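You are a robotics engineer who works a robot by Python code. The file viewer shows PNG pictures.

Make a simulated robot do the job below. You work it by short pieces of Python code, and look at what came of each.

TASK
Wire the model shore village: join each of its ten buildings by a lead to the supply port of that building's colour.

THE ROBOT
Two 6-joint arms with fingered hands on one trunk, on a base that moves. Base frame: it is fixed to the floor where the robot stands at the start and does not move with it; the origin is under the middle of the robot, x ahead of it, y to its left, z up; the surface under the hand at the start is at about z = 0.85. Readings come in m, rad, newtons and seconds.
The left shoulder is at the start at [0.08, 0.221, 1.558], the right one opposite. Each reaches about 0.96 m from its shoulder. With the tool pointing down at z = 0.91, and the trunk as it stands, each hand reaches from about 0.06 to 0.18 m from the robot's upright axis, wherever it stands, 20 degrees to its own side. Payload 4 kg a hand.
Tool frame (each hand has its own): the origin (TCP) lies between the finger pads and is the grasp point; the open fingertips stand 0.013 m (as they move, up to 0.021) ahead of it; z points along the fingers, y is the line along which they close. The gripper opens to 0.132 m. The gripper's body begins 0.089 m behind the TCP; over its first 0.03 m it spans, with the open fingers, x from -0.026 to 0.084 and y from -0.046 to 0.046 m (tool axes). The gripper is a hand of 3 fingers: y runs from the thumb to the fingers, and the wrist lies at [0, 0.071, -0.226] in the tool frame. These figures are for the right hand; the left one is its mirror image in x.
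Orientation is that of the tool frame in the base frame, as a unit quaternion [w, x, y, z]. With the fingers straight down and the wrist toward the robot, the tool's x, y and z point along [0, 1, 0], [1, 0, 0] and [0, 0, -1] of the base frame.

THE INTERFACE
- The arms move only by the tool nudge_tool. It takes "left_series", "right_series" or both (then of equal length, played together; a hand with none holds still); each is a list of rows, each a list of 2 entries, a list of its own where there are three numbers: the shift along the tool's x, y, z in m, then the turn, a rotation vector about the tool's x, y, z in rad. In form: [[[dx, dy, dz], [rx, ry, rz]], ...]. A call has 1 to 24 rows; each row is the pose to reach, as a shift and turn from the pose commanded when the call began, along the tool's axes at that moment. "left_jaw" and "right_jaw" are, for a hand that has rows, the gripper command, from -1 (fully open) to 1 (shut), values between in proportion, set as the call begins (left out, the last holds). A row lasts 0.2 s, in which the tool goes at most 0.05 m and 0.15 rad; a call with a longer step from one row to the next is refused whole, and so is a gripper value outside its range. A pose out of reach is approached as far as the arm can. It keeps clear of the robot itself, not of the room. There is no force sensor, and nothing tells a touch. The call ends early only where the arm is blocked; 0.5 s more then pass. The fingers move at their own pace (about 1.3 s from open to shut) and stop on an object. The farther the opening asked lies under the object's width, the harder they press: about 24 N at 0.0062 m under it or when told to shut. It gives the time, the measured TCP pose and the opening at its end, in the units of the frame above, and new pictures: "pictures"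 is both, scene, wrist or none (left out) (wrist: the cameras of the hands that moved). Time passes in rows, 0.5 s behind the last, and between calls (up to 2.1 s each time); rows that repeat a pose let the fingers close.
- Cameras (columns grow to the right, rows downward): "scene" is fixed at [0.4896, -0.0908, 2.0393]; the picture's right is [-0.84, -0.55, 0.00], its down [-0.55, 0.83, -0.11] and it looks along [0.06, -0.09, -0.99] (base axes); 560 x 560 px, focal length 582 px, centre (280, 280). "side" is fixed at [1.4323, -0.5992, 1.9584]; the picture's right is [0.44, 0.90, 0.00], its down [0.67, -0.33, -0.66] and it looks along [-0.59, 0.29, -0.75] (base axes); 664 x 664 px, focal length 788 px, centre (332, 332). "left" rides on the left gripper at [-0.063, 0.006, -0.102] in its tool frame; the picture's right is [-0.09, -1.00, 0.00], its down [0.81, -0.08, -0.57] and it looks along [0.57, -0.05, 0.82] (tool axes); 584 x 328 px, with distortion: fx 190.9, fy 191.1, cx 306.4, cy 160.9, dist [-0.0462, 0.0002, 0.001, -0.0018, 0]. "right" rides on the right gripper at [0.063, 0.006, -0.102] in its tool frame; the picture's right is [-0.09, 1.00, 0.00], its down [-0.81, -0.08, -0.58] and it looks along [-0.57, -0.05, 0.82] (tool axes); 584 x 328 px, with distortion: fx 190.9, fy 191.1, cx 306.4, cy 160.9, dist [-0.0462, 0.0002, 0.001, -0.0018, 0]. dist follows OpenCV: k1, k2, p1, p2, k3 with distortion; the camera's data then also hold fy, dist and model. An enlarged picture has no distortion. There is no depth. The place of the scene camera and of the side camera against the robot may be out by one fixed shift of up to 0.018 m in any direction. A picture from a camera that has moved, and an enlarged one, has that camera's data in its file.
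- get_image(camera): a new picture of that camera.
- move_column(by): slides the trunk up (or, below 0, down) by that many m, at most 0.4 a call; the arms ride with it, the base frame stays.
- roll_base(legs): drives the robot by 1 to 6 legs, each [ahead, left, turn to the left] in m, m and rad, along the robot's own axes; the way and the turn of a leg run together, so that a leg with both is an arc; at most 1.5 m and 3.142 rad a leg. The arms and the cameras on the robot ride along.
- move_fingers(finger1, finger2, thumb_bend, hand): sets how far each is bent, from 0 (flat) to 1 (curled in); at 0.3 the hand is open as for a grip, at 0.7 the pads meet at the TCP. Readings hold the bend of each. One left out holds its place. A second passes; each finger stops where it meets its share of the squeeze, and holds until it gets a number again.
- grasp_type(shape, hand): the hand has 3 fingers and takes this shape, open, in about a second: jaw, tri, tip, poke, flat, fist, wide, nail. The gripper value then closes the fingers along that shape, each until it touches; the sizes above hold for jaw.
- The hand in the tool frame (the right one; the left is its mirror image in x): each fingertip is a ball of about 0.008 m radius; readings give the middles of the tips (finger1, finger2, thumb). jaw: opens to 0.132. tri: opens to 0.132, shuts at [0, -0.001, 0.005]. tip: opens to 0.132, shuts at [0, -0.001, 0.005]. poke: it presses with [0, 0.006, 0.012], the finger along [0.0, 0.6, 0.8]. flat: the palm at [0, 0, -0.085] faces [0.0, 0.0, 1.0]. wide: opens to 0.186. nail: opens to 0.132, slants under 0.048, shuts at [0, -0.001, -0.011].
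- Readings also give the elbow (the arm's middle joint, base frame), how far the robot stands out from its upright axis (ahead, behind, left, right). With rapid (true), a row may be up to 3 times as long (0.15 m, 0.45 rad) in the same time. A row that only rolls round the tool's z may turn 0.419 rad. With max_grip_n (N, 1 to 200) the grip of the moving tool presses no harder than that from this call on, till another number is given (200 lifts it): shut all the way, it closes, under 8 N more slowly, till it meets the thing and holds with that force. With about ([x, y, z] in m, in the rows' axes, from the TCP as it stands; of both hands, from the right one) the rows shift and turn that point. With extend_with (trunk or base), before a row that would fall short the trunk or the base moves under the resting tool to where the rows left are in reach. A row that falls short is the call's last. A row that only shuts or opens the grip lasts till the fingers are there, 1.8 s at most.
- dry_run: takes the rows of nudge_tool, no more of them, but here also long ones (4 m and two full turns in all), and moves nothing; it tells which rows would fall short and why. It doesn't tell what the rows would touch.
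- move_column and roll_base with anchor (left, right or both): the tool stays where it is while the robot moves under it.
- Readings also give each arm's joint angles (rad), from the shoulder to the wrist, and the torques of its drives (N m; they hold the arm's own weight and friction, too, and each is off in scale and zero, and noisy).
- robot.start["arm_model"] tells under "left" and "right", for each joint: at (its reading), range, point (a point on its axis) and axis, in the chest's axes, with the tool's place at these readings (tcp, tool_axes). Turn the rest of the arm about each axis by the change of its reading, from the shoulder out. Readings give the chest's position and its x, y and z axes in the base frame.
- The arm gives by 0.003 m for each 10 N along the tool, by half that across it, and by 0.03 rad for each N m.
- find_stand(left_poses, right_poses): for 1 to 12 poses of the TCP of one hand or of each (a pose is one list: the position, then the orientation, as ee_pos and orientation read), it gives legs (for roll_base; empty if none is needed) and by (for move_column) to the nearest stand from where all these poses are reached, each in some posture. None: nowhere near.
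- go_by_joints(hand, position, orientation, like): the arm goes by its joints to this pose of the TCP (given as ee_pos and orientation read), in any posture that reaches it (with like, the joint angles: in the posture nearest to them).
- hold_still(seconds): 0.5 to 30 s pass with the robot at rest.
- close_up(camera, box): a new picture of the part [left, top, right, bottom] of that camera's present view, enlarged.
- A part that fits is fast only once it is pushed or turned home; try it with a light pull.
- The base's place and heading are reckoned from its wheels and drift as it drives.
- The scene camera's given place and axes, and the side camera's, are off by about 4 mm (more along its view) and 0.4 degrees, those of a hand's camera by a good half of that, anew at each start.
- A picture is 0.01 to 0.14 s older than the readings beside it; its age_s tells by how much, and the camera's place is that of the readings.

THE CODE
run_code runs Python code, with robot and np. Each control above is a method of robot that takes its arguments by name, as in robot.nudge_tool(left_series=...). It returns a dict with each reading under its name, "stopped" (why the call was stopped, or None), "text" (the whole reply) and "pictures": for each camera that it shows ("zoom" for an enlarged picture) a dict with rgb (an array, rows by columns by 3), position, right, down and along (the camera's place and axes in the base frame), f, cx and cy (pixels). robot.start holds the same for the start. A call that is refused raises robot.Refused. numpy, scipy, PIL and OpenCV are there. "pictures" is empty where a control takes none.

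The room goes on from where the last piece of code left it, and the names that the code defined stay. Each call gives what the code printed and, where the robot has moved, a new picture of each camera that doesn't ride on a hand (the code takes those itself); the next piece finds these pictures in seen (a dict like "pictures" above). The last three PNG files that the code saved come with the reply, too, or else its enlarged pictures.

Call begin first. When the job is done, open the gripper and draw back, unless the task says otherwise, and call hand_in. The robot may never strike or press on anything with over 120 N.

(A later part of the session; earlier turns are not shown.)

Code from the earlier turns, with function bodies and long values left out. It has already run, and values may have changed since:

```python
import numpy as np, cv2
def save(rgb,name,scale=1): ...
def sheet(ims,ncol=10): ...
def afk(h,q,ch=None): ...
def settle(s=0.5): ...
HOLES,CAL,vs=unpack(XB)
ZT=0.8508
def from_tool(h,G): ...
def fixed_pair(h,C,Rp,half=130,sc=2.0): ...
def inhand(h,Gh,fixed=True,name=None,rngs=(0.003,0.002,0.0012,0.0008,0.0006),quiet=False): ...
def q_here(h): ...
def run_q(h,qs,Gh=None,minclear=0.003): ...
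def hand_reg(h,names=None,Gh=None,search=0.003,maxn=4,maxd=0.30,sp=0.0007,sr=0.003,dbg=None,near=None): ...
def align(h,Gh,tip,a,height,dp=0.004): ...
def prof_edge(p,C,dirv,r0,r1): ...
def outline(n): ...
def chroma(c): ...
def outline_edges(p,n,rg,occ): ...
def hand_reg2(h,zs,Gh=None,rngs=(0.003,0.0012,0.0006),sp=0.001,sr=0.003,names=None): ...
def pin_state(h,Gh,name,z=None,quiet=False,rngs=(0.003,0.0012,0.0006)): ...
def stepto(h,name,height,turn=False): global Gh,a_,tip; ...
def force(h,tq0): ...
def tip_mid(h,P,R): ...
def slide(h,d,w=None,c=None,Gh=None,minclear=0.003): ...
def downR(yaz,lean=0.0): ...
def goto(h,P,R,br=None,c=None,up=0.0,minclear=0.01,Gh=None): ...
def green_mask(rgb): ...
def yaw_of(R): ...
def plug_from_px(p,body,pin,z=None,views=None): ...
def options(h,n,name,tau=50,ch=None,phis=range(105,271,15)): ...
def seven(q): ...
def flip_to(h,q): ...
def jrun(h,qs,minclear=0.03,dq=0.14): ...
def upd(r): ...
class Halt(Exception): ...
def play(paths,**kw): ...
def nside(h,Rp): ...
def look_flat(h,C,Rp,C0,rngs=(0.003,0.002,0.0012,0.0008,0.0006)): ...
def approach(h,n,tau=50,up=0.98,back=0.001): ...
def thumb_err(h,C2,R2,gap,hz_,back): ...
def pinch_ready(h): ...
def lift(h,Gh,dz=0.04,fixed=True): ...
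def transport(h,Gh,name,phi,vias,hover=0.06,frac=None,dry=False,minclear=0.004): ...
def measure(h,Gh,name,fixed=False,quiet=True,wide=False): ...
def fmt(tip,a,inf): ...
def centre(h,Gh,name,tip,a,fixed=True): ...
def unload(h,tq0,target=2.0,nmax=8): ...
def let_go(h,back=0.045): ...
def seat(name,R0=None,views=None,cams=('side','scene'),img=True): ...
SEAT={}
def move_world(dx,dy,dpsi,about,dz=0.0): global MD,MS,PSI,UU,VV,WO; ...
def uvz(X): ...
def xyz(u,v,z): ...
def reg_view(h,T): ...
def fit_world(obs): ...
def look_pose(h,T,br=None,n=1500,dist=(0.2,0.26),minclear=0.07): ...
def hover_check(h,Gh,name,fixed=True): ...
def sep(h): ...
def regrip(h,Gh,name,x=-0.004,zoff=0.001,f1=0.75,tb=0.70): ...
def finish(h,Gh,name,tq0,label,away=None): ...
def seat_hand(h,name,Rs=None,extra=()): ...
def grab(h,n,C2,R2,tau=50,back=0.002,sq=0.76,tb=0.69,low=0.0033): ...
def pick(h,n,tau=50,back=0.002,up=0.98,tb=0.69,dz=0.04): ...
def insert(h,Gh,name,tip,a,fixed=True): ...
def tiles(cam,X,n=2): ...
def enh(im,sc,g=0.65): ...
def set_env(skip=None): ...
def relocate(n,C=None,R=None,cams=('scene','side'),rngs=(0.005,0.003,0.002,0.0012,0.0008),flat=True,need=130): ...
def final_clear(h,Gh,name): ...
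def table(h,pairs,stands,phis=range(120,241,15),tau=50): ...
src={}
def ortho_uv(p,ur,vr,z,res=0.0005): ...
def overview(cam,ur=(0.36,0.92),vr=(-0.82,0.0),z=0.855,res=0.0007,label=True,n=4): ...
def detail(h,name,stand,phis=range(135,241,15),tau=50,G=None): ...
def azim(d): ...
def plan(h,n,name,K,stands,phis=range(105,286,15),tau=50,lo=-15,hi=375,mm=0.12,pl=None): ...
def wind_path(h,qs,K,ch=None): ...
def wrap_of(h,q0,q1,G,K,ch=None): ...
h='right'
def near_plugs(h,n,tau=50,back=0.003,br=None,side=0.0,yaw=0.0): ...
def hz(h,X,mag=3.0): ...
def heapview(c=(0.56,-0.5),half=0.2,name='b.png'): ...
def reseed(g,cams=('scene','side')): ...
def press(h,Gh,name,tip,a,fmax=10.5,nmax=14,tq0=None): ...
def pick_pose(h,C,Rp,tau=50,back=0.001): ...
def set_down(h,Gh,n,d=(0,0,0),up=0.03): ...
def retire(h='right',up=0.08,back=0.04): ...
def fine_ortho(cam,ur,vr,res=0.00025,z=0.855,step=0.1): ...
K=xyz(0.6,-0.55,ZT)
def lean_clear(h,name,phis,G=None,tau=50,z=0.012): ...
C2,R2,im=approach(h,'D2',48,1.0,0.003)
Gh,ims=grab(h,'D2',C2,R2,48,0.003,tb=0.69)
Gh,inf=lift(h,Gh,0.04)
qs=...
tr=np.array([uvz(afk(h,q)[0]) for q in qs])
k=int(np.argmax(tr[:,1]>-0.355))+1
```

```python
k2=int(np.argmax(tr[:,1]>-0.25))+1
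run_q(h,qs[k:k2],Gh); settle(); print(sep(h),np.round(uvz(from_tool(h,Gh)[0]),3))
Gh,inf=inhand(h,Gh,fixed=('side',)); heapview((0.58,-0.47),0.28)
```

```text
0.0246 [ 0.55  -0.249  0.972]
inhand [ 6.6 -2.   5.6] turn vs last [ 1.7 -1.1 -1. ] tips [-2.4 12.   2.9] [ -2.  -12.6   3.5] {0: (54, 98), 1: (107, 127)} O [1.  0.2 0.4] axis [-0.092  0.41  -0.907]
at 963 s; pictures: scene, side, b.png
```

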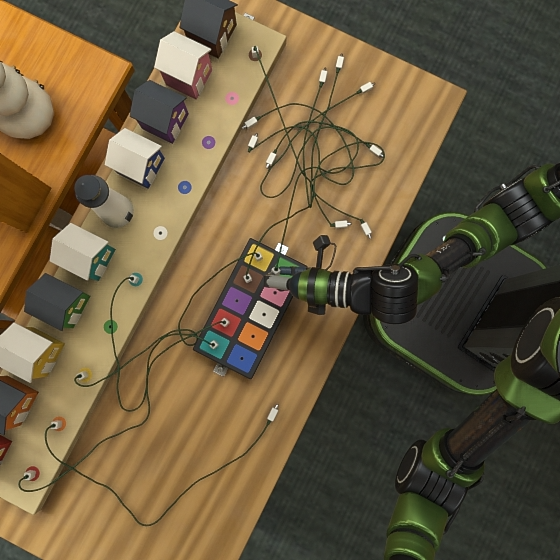

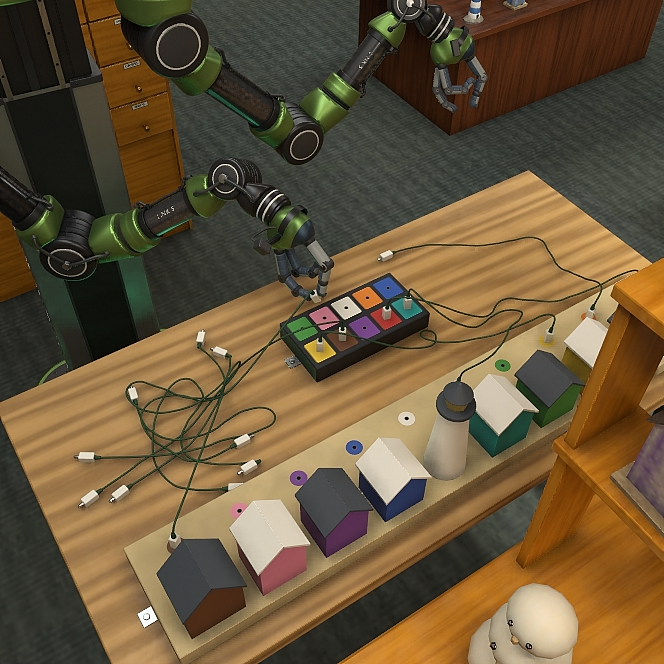

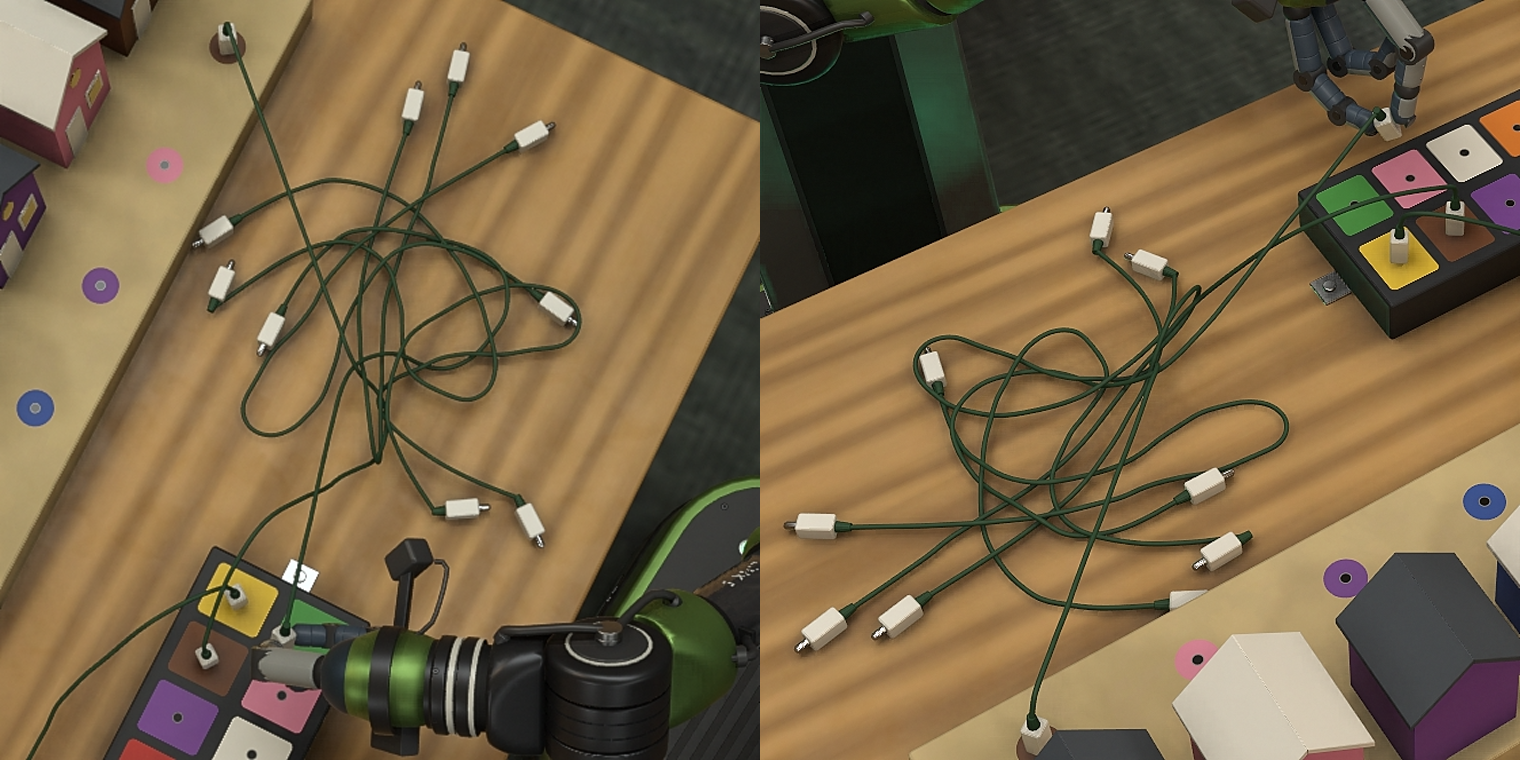

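```python
transport(h,Gh,'p_purple',158,[(0.565,-0.175,0.968)],frac=[1.0]); print(sep(h))
Gh,tip,a_=hover_check(h,Gh,'p_purple',fixed=True); final_clear(h,Gh,'p_purple')
heapview((0.6,-0.44),0.3); _=seat('s_brown',SEAT['s_brown'][1])
```

```text
transport True {'n': 6, 'margin': 0.204, 'clear': (0.0305, 'p_brown', 6), 'plug': 0.0375, 'armarm': 0.095, 'minq5': 0.91} [-1.18  0.82  0.93 -0.98 -0.91 -2.8 ]
0.0246
inhand [ 6.2 -2.   6.2] turn vs last [-0.3  0.   0.5] tips [-3.  12.2  3.1] [ -2.8 -12.4   3.6] {0: (79, 93), 1: (57, 95), 2: (110, 147)} O [-0.6  0.8 -1. ] axis [-0.008 -0.005 -1.   ]
pin tip mm [-0.74  0.53 37.16] tilt deg [-0.3  0.5] reg [-0.3  1.2 -1.4  0.7  0.5 -0.5] {'p_teal': 37, 'p_red': 23, 'p_purple': 59, 'p_brown': 66, 'p_white': 9, 'p_pink': 44, 'p_yellow': 62, 'p_blue': 30, 'p_orange': 28, 'p_green': 72, 's_teal': 49, 's_white': 17} sd [0.05 0.08 0.06]
final clearance {'box': (0.0021, 6), 'p_red': (0.0029, 1), 'p_brown': (0.0141, 6)} marg 0.36
s_brown centre height 12.45 lowest edge 0.09 tilt 2.8 xy [-0.6  0.2] {0: (83, 120), 1: (100, 142)}
at 965 s; pictures: scene, side, a.png, b.png
```

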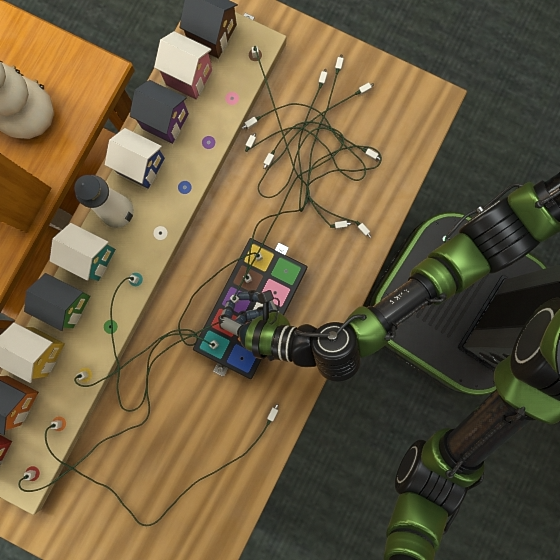

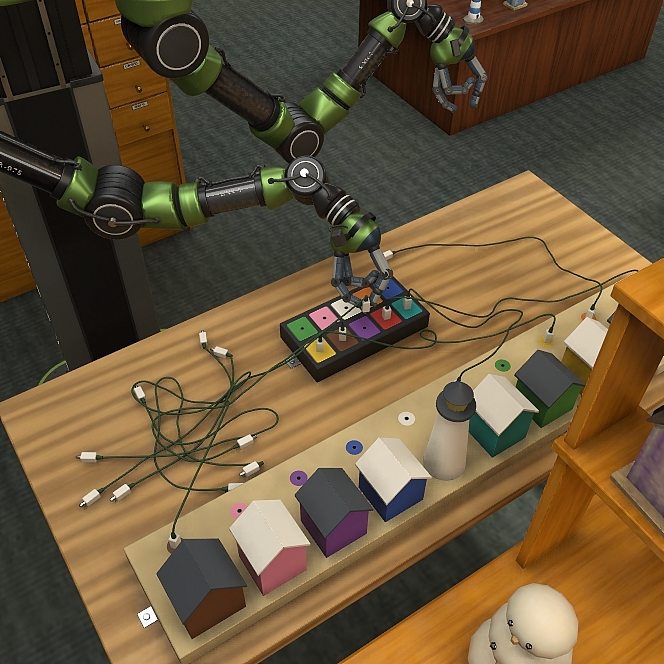

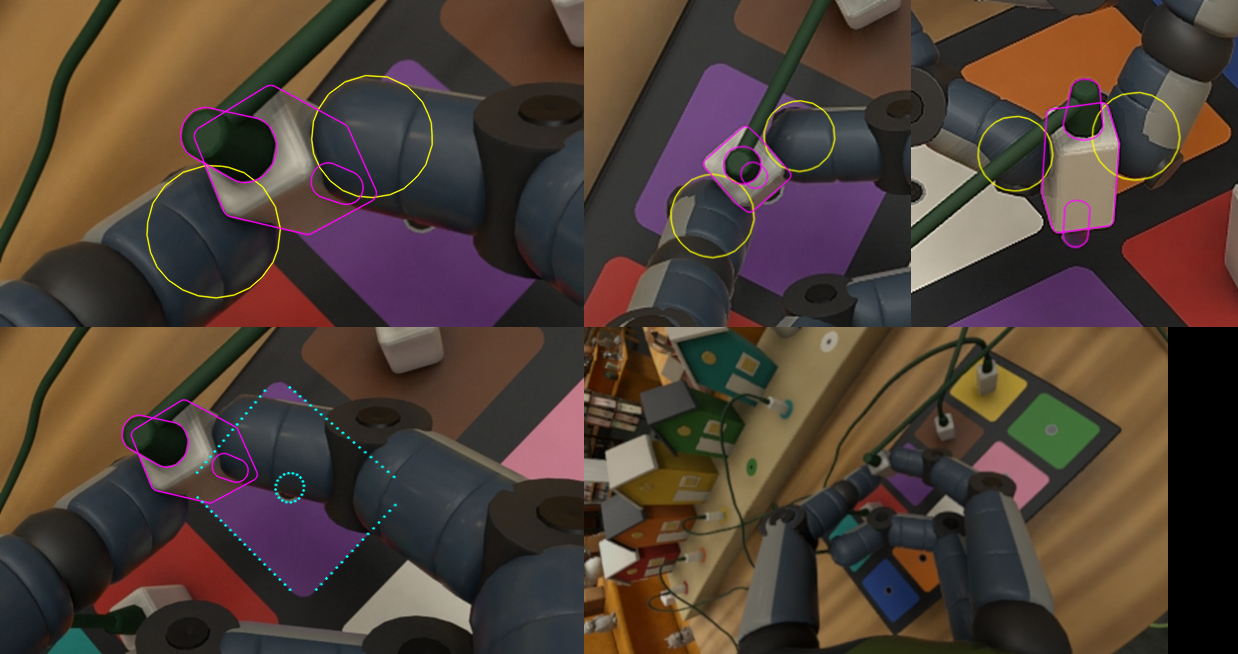

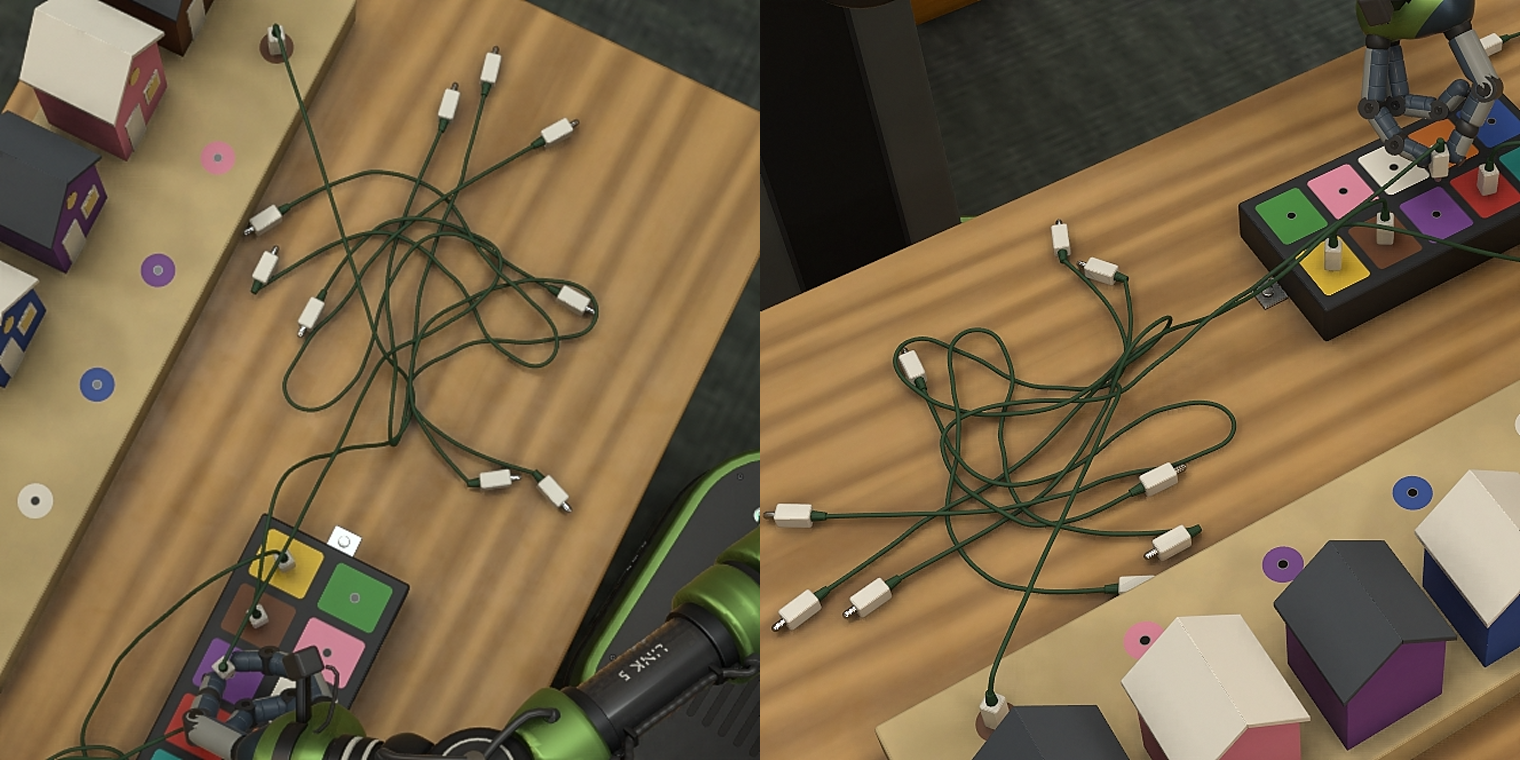

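```python
Gh,tip,a_,tq0,res=insert(h,Gh,'p_purple',tip,a_)
save(fixed_pair(HOLES['p_purple']+[0,0,0.015]),'b.png')
```

```text
8mm tip [ 1.12 -0.56  7.8 ] tilt [-0.  -0.5] reg 399 fit 252 f [-3.  12.2  3.2] th [ -2.9 -12.4   3.6]
  2mm tip [0.6  0.67 1.43] tilt [-0.5 -0.6] reg 399 fit 76 f [-3.5 12.5  3.1] th [ -3.6 -12.1   4.1]
  2mm tip [-0.23 -0.58  2.22] tilt [-0.4 -0.7] reg 405 fit 80 f [-3.6 12.5  3.1] th [ -3.7 -12.    4.1]
  2mm tip [0.04 0.34 2.02] tilt [-0.4 -0.5] reg 401 fit 81 f [-3.7 12.6  3.1] th [ -3.6 -12.    4.1]
   0 F [-0.2 -0.1  0.6] tip [ 0.07  0.58 -0.68] tilt [-0.5 -0.6] reg 388 fit 77 f [-3.8 12.6  3.1] th [ -3.8 -12.    4.2] 0.0246
   1 F [-0.1  1.2  2. ] tip [ 0.07  0.58 -2.63] tilt [-0.   0.4] reg 391 fit 77 f [-3.7 12.9  3.1] th [ -4.4 -13.    3.7] 0.0259
   2 F [0.1 1.5 3.1] tip [ 0.12  0.61 -3.56] tilt [0.9 0.5] reg 474 fit 74 f [-4.  12.7  2.8] th [ -4.2 -12.7   3.7] 0.0254
   3 F [-0.5 -0.3  4.3] tip [ 0.11  0.63 -4.57] tilt [ 0.5 -1.1] reg 471 fit 80 f [-3.1 12.7  2.7] th [ -4.  -12.7   3.5] 0.0254
   4 F [1.1 1.6 4.2] tip [-0.06  0.59 -5.44] tilt [0.3 2.3] reg 370 fit 74 f [-2.1 12.   2.1] th [  2.  -11.6   2.1] 0.024
   5 F [ 0.5 -0.1  6.4] tip [ 0.01  0.55 -5.98] tilt [ 2.6 -0.8] reg 450 fit 70 f [-0.3 12.7  2. ] th [  2.1 -11.6   2.4] 0.0245
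   6 F [0.8 0.8 8.6] tip [ 0.    0.57 -6.11] tilt [2.6 0.3] reg 435 fit 72 f [-0.5 12.4  1.1] th [  2.5 -11.1   1.6] 0.0236
   7 F [ 0.1 -1.1  7. ] tip [-0.69 -0.12 -5.4 ] tilt [ 0.7 -0.9] reg 408 fit 80 f [ 3.4 12.6  1.6] th [  4.6 -13.    1.7] 0.0257
   -> slid
  unloaded [0.7 2.1 1.8]
  regrip shift [-0.3  0.6  8.8]
  again [0.6 1.4 0. ] {0: (103, 135)} tilt [0.2 0.3]
  closed [ 0.0122  0.0146  0.0038 -0.0003 -0.0081  0.0036] [0.67, 1.0, 0.7] 0.0259
   tip [ 0.15  0.59 -7.84] tilt [2.5 3.1] reg 459 fit 75 f [-5.5 13.3  1.3] th [ -4.6 -12.6   1.5]
   0 F [1.6 2.7 2.1] tip [ 0.03  0.56 -7.68] tilt [2.3 3.1] reg 457 fit 74 f [-5.3 13.   1.1] th [ -3.9 -12.1   1.1] 0.0252
   1 F [-1.4 -3.2  2.7] tip [ 0.02  0.41 -8.07] tilt [-2.2 -4.2] reg 454 fit 85 f [-4.8 13.1  1.2] th [ -4.1 -12.6   0.8] 0.0257
   2 F [1.4 1.  3.3] tip [ 0.26  0.71 -8.71] tilt [1.9 0.3] reg 458 fit 81 f [-5.5 12.   1. ] th [ -4.  -12.4   0.9] 0.0244
   3 F [ 2.2 -0.2  7.1] tip [ 0.36  0.73 -8.99] tilt [ 2.7 -0.5] reg 458 fit 79 f [-5.2 12.1  1.1] th [ -3.9 -12.3   0.9] 0.0244
   4 F [ 1.5 -0.1  7.8] tip [  0.44   0.74 -10.42] tilt [ 2.4 -0.6] reg 464 fit 79 f [-5.  12.1  1. ] th [ -3.7 -12.3   0.7] 0.0244
   5 F [ 1.1 -1.6  9.8] tip [  0.35   0.72 -11.04] tilt [ 1.2 -0.7] reg 447 fit 80 f [-4.7 12.   1. ] th [ -3.7 -11.9   0.7] 0.024
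   -> home
Traceback (most recent call last):
  File "code132", line 2, in <module>
    save(fixed_pair(HOLES['p_purple']+[0,0,0.015]),'b.png')
         ~~~~~~~~~~^^^^^^^^^^^^^^^^^^^^^^^^^^^^^^^
TypeError: fixed_pair() missing 2 required positional arguments: 'C' and 'Rp'
at 999 s; pictures: scene, side, a.png
```

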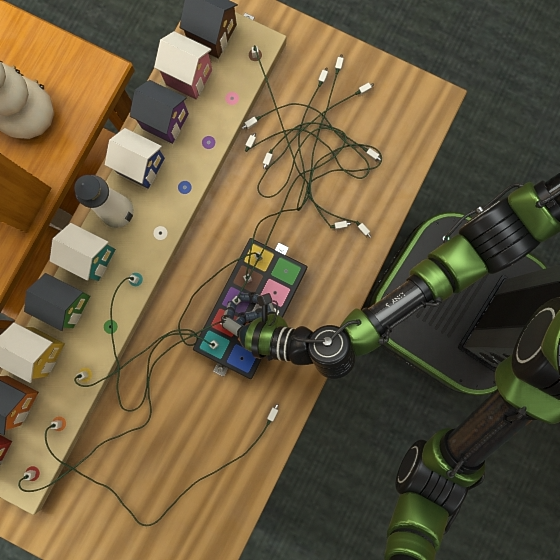

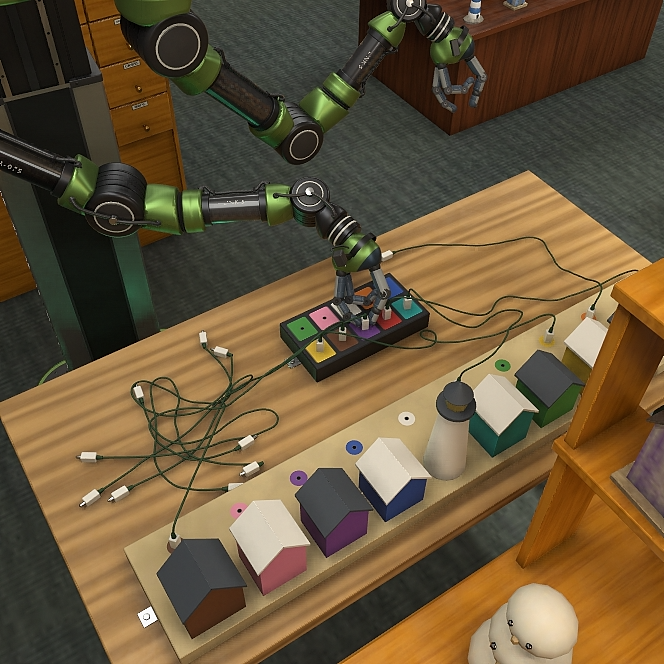

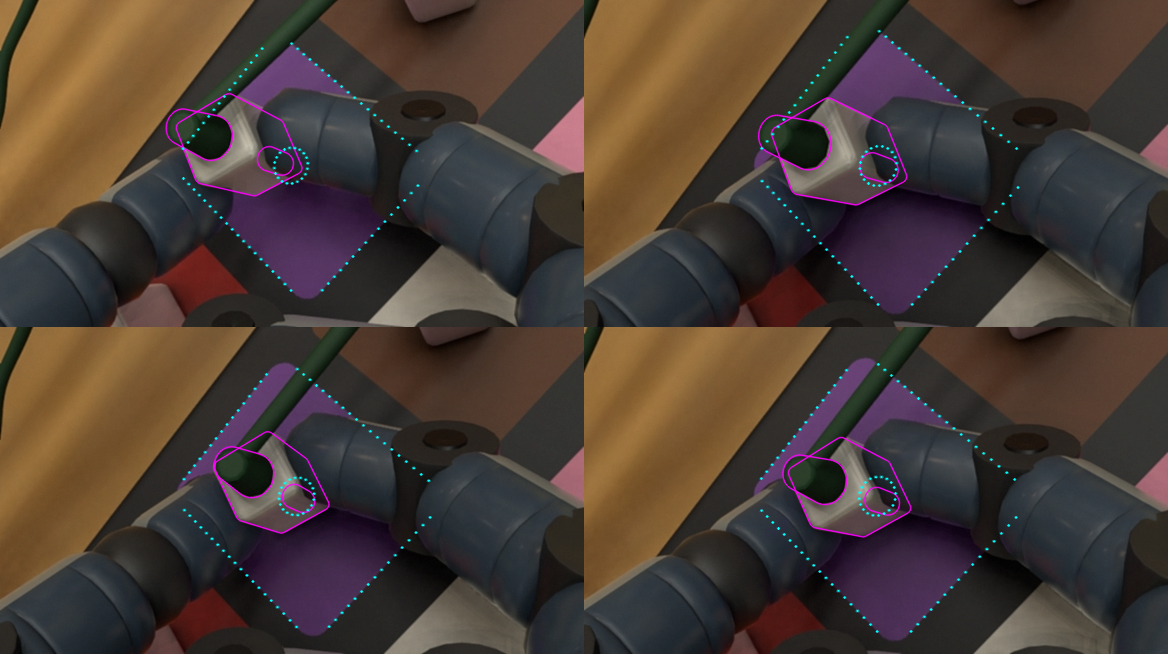

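```python
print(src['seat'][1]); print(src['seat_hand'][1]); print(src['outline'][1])
C,Rp=from_tool(h,Gh); print(force(h,tq0))
im=seat('p_purple',Rp); save(im if isinstance(im,np.ndarray) else im[-1],'a.png',2)
z=hz(h,HOLES['p_purple'],1.4); save(z['rgb'],'b.png',2)
```

```text
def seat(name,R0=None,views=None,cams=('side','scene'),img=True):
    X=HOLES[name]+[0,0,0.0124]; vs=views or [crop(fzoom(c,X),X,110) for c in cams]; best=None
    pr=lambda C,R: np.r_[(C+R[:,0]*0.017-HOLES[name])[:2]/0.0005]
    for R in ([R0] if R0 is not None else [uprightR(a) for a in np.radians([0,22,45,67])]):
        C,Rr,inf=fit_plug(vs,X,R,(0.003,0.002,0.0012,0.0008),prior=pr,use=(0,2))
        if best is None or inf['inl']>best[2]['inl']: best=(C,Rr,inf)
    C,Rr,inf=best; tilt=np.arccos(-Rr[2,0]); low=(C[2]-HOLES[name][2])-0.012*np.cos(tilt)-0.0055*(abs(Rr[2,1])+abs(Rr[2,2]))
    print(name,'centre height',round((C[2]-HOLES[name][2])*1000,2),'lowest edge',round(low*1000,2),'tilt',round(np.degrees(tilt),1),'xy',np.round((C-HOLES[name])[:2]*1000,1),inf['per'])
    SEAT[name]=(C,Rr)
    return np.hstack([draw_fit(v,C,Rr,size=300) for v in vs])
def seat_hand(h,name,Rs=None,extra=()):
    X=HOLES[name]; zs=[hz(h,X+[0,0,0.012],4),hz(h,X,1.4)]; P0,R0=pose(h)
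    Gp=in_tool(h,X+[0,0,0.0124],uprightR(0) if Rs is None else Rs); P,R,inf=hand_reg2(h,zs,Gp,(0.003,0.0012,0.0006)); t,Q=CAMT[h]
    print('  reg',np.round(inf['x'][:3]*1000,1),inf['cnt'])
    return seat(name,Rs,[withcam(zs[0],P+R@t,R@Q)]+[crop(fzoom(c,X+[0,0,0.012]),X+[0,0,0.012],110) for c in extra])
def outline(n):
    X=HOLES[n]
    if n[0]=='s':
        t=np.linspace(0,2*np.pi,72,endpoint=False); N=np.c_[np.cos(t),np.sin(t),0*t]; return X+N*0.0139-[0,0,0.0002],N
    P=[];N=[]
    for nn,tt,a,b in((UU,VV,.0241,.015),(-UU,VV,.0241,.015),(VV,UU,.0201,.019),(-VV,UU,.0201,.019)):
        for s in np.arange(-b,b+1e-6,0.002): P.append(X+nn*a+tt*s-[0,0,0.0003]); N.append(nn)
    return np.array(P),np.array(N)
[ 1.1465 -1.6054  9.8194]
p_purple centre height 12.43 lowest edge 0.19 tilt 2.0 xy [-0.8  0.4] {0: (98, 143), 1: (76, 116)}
at 999 s; pictures: a.png, b.png
```

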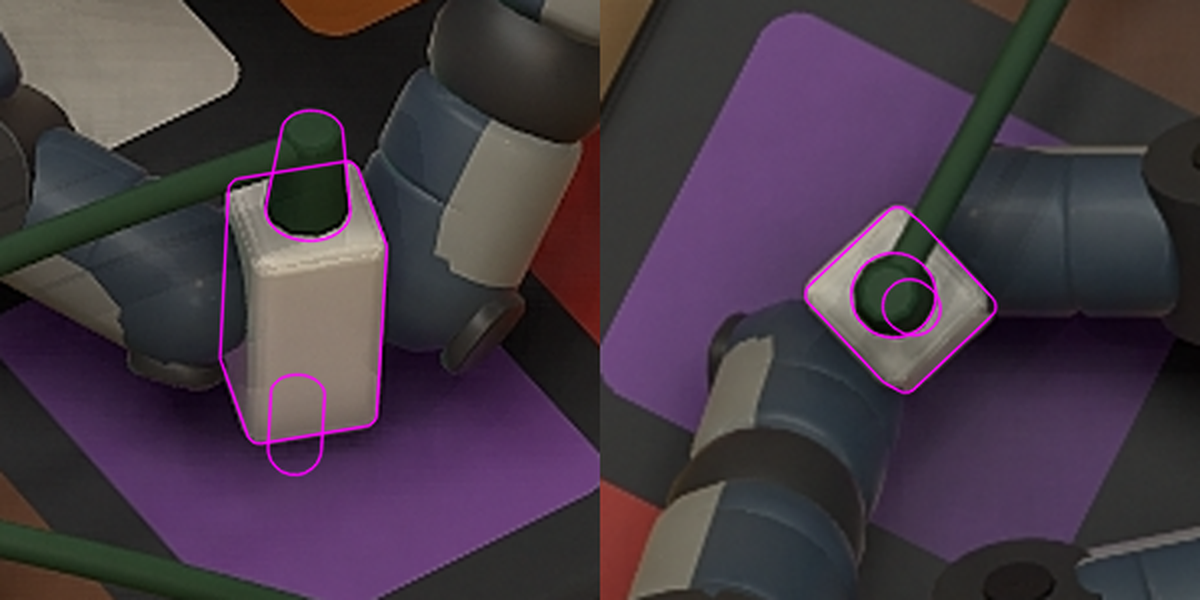

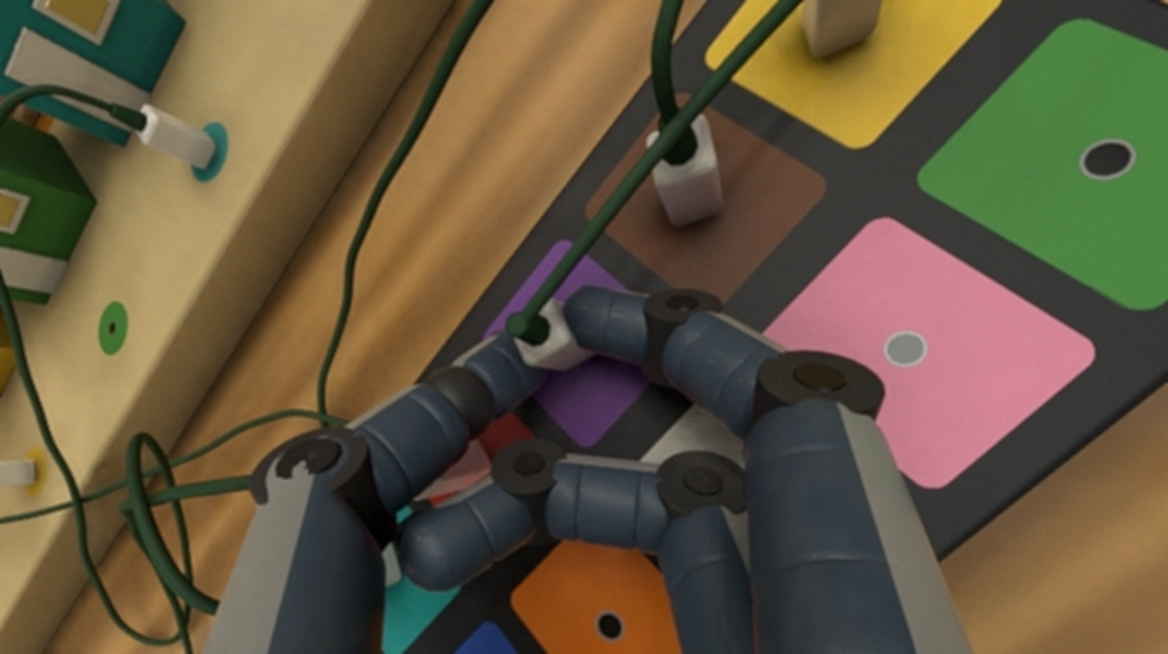

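```python
im=finish(h,Gh,'p_purple',tq0,'D2'); set_env(); retire()
ims=[seat(n,SEAT[n][1]) for n in('p_purple','p_brown','p_red','s_brown')]
save(sheet(ims,2),'b.png')
im,ps=overview('scene',label=False,ur=(0.38,0.84),vr=(-0.78,-0.05),res=0.0005); save(im,'a.png')
```

```text
unloaded [-0.8  2.  -1. ]
  pull [-1.5  2.5 -4. ] tip [  0.09   0.73 -10.74] tilt [-1.4  3. ] reg 421 fit 88 f [-5.5 12.7  0.2] th [ -3.9 -12.2  -0.1]
  reg [ 0.8 -0.3 -1. ] {'p_red': 60, 'p_purple': 100, 'p_brown': 87, 'p_pink': 54, 'p_teal': 11, 'p_yellow': 63, 'p_blue': 8, 'p_orange': 20, 'p_white': 0, 'p_green': 72, 's_teal': 49, 's_white': 45}
p_purple centre height 13.55 lowest edge 1.39 tilt 1.4 xy [-0.2 -0.1] {0: (113, 150)}
p_purple centre height 12.31 lowest edge 0.09 tilt 2.0 xy [ 0.3 -0.1] {0: (114, 155), 1: (82, 122)}
p_brown centre height 12.4 lowest edge 0.25 tilt 1.2 xy [-0.1 -0.1] {0: (105, 144), 1: (49, 104)}
p_red centre height 12.56 lowest edge 0.3 tilt 2.3 xy [0.1 0.4] {0: (117, 157), 1: (81, 121)}
s_brown centre height 12.49 lowest edge 0.15 tilt 2.6 xy [-0.6  0.2] {0: (79, 120), 1: (106, 141)}
at 1027 s; pictures: scene, side, b.png, a.png
```

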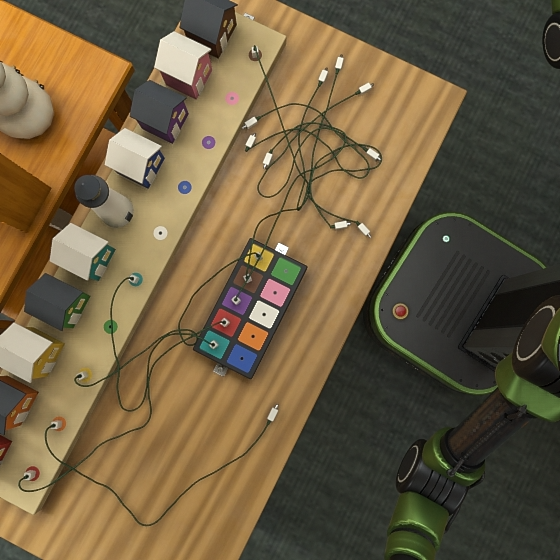

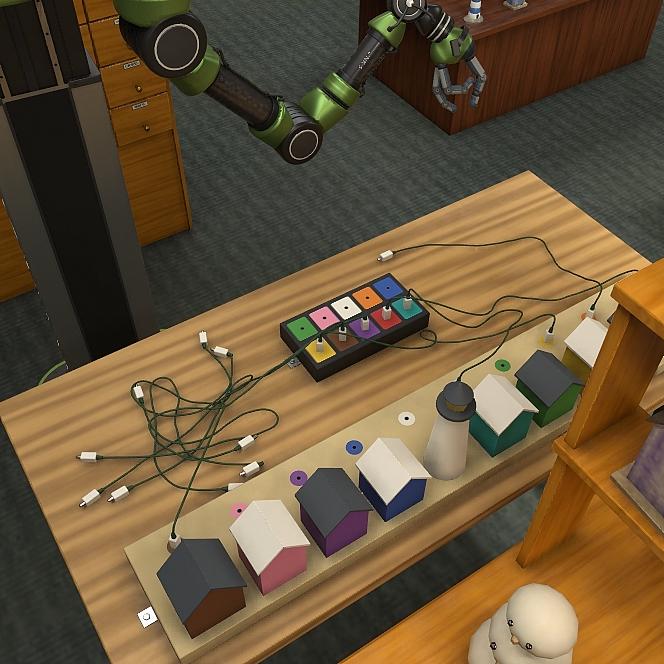

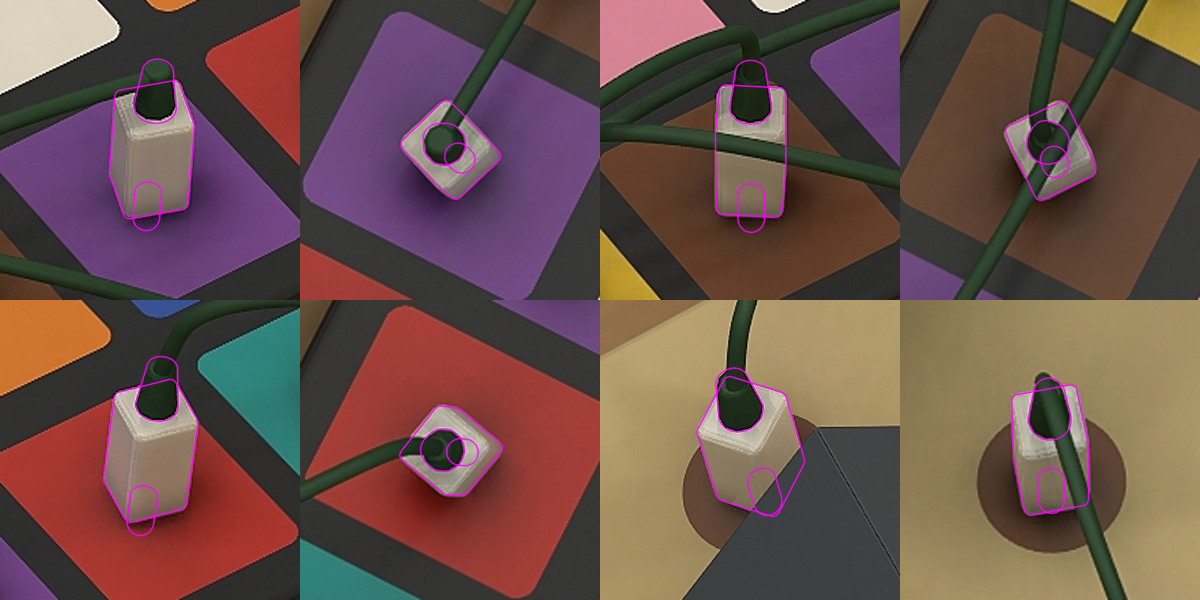

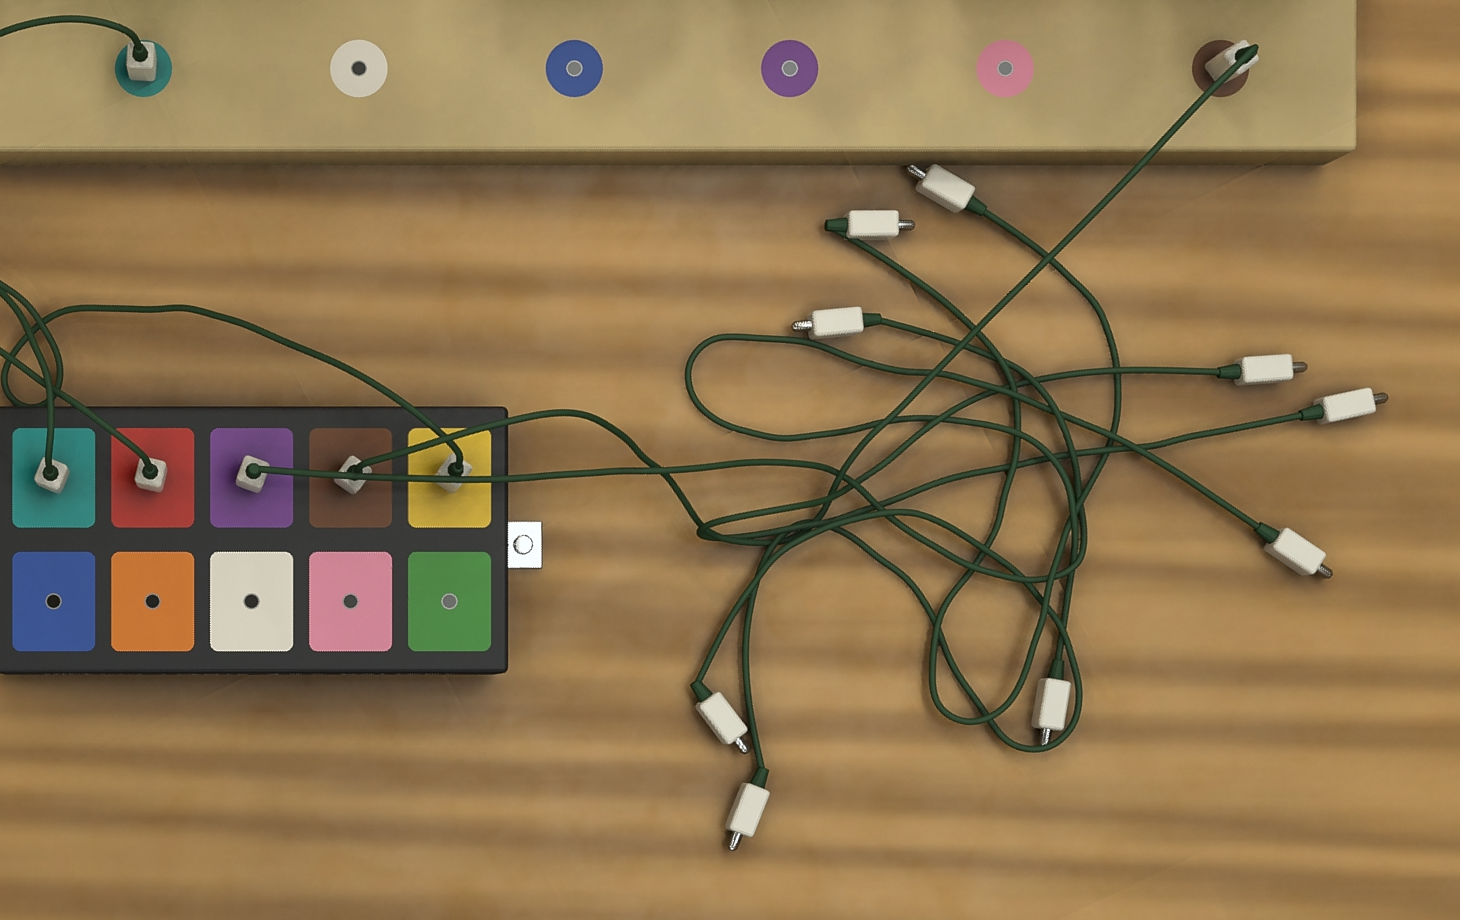

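```python
im=reseed({'A1':(.745,-.522,60),'A2':(.728,-.486,-90),'B1':(.655,-.683,-87),'B2':(.637,-.724,-80),'C1':(.563,-.698,-122),'C2':(.488,-.576,168),'D1':(.679,-.468,95),'F1':(.481,-.41,-143),'F2':(.435,-.424,157)}); save(im,'b.png')
K=xyz(0.6,-0.52,ZT); near_plugs(h,'D1',46); plan('right','D1','s_purple',K,[None],phis=range(120,256,10),lo=-200,hi=200,tau=46)
pinch_ready(h); C2,R2,im=approach(h,'D1',46,1.0,0.004); save(im,'a.png',1.3)
```

```text
A1 uvz [ 0.7453 -0.5217  0.8573] yaw(uv) 60.0 pitch,roll [0.9 2.6] {0: (155, 203), 1: (92, 101)}
A2 uvz [ 0.7275 -0.4847  0.8576] yaw(uv) -88.9 pitch,roll [1.8 5.4] {0: (116, 201), 1: (174, 207)}
B1 uvz [ 0.6551 -0.6803  0.857 ] yaw(uv) -86.0 pitch,roll [ 0.4 -1.2] {0: (183, 202), 1: (167, 214)}
B2 uvz [ 0.637 -0.721  0.857] yaw(uv) -77.7 pitch,roll [ 0.4 -1.4] {0: (178, 202), 1: (173, 214)}
C1 uvz [ 0.5643 -0.6963  0.8569] yaw(uv) -124.0 pitch,roll [ 0.3 -1.2] {0: (183, 202), 1: (164, 204)}
C2 uvz [ 0.4881 -0.5746  0.8569] yaw(uv) 169.9 pitch,roll [ 1.6 -3.9] {0: (163, 203), 1: (143, 183)}
D1 uvz [ 0.6788 -0.4668  0.8577] yaw(uv) 94.2 pitch,roll [ 1.8 -5.6] {0: (126, 197), 1: (165, 206)}
F1 uvz [ 0.4813 -0.41    0.8569] yaw(uv) -142.9 pitch,roll [ 0.3 -2.2] {0: (149, 202), 1: (161, 198)}
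F2 uvz [ 0.4355 -0.423   0.8569] yaw(uv) 158.2 pitch,roll [ 1.4 -1.8] {0: (163, 201), 1: (156, 183)}
D1 46 q [-0.33  0.46  1.41  0.29 -1.1  -2.32] marg 0.68 near {'A2': (0.0028, 1)} arm clear [0.025 0.058 0.096 0.117 0.074 0.079 0.105 0.117]
== right D1 s_purple
    None  | A m0.68 180:-197 190:-190 200:-183 210:-175 220:-168 230:-161
approach: fit-map [-0.2 -1.6 -0.6] [-1.7  4.6  2.3] {0: (90, 117)} thumb [ -2.9 -19.6  16.5]
at 1040 s; pictures: scene, side, b.png, a.png
```

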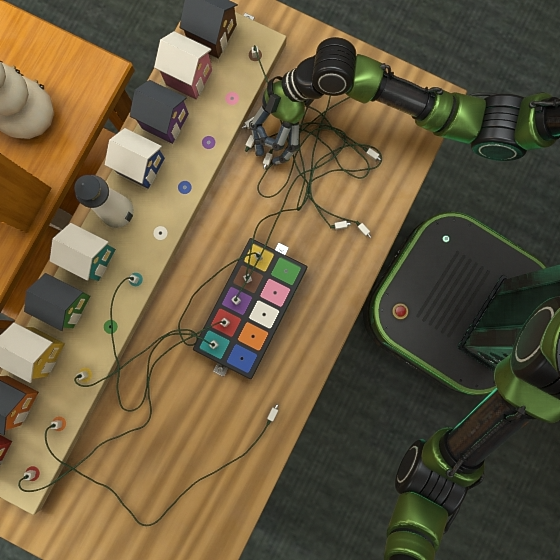

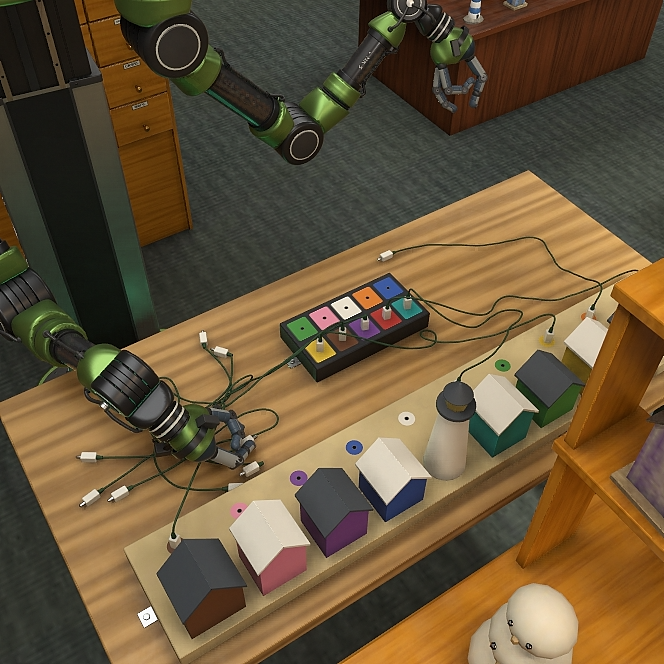

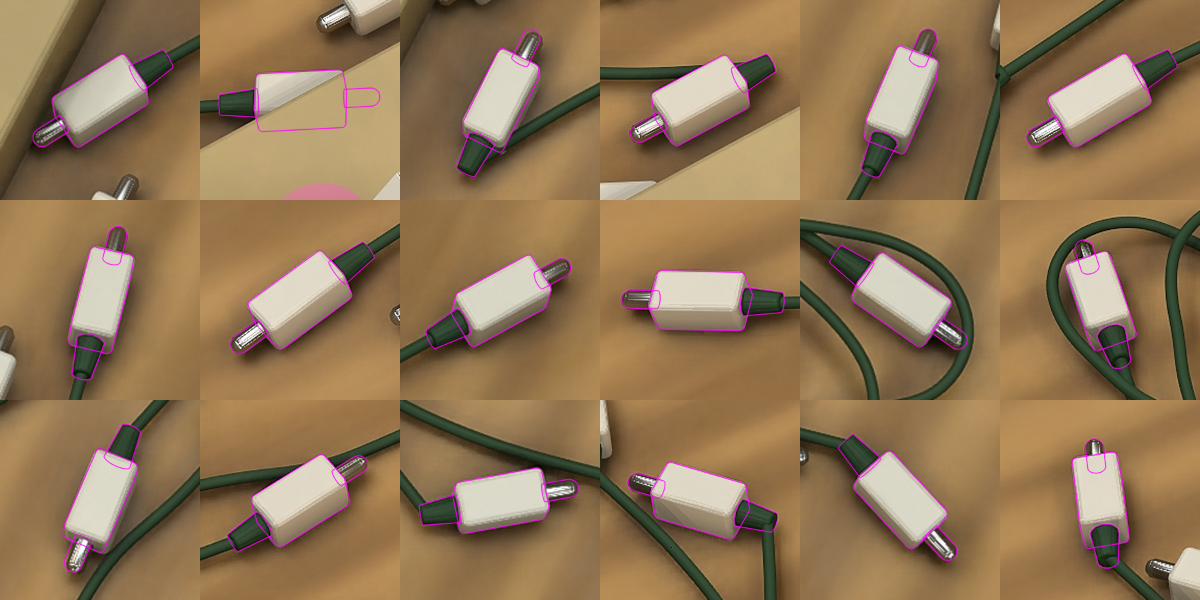

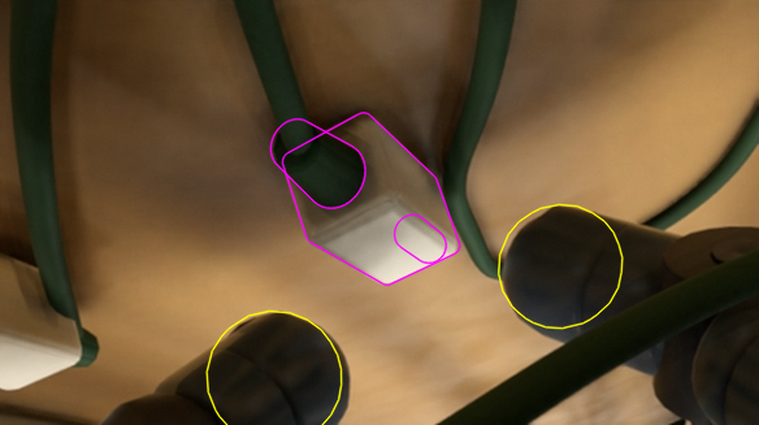

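```python
Gh,ims=grab(h,'D1',C2,R2,46,0.004,tb=0.69); Gh,inf=lift(h,Gh,0.05)
save(sheet([np.hstack(ims),inf['im']],1),'a.png'); heapview((0.68,-0.5),0.16)
```

```text
last step [-1.5 -1.  -1.7] {0: (70, 102)}
  left over [-2.  -0.  -0.1] {0: (45, 66)}
  closed [ 0.0128  0.0074 -0.0007  0.     -0.0148  0.0018] [0.72, 1.0, 0.65] 0.0257
inhand [ 4.7 -3.1  8. ] turn vs last [-2.3  1.5  6.8] tips [-7.5 13.6  3.2] [ -5.7 -12.1   4.4] {0: (51, 59)} O [0. 0. 0.] axis [-0.226  0.974 -0.012]
  lifted [ 0.0128  0.0074 -0.0007  0.     -0.0148  0.0018] 0.0257
inhand [ 4.7 -3.   7.8] turn vs last [ 1.8 -1.6 -0.2] tips [-7.3 13.6  2.8] [ -5.4 -12.    4.8] {0: (58, 63), 1: (84, 133), 2: (72, 82)} O [-0.3 -0.2 -0.4] axis [-0.22   0.975  0.019]
at 1048 s; pictures: scene, side, a.png, b.png
```

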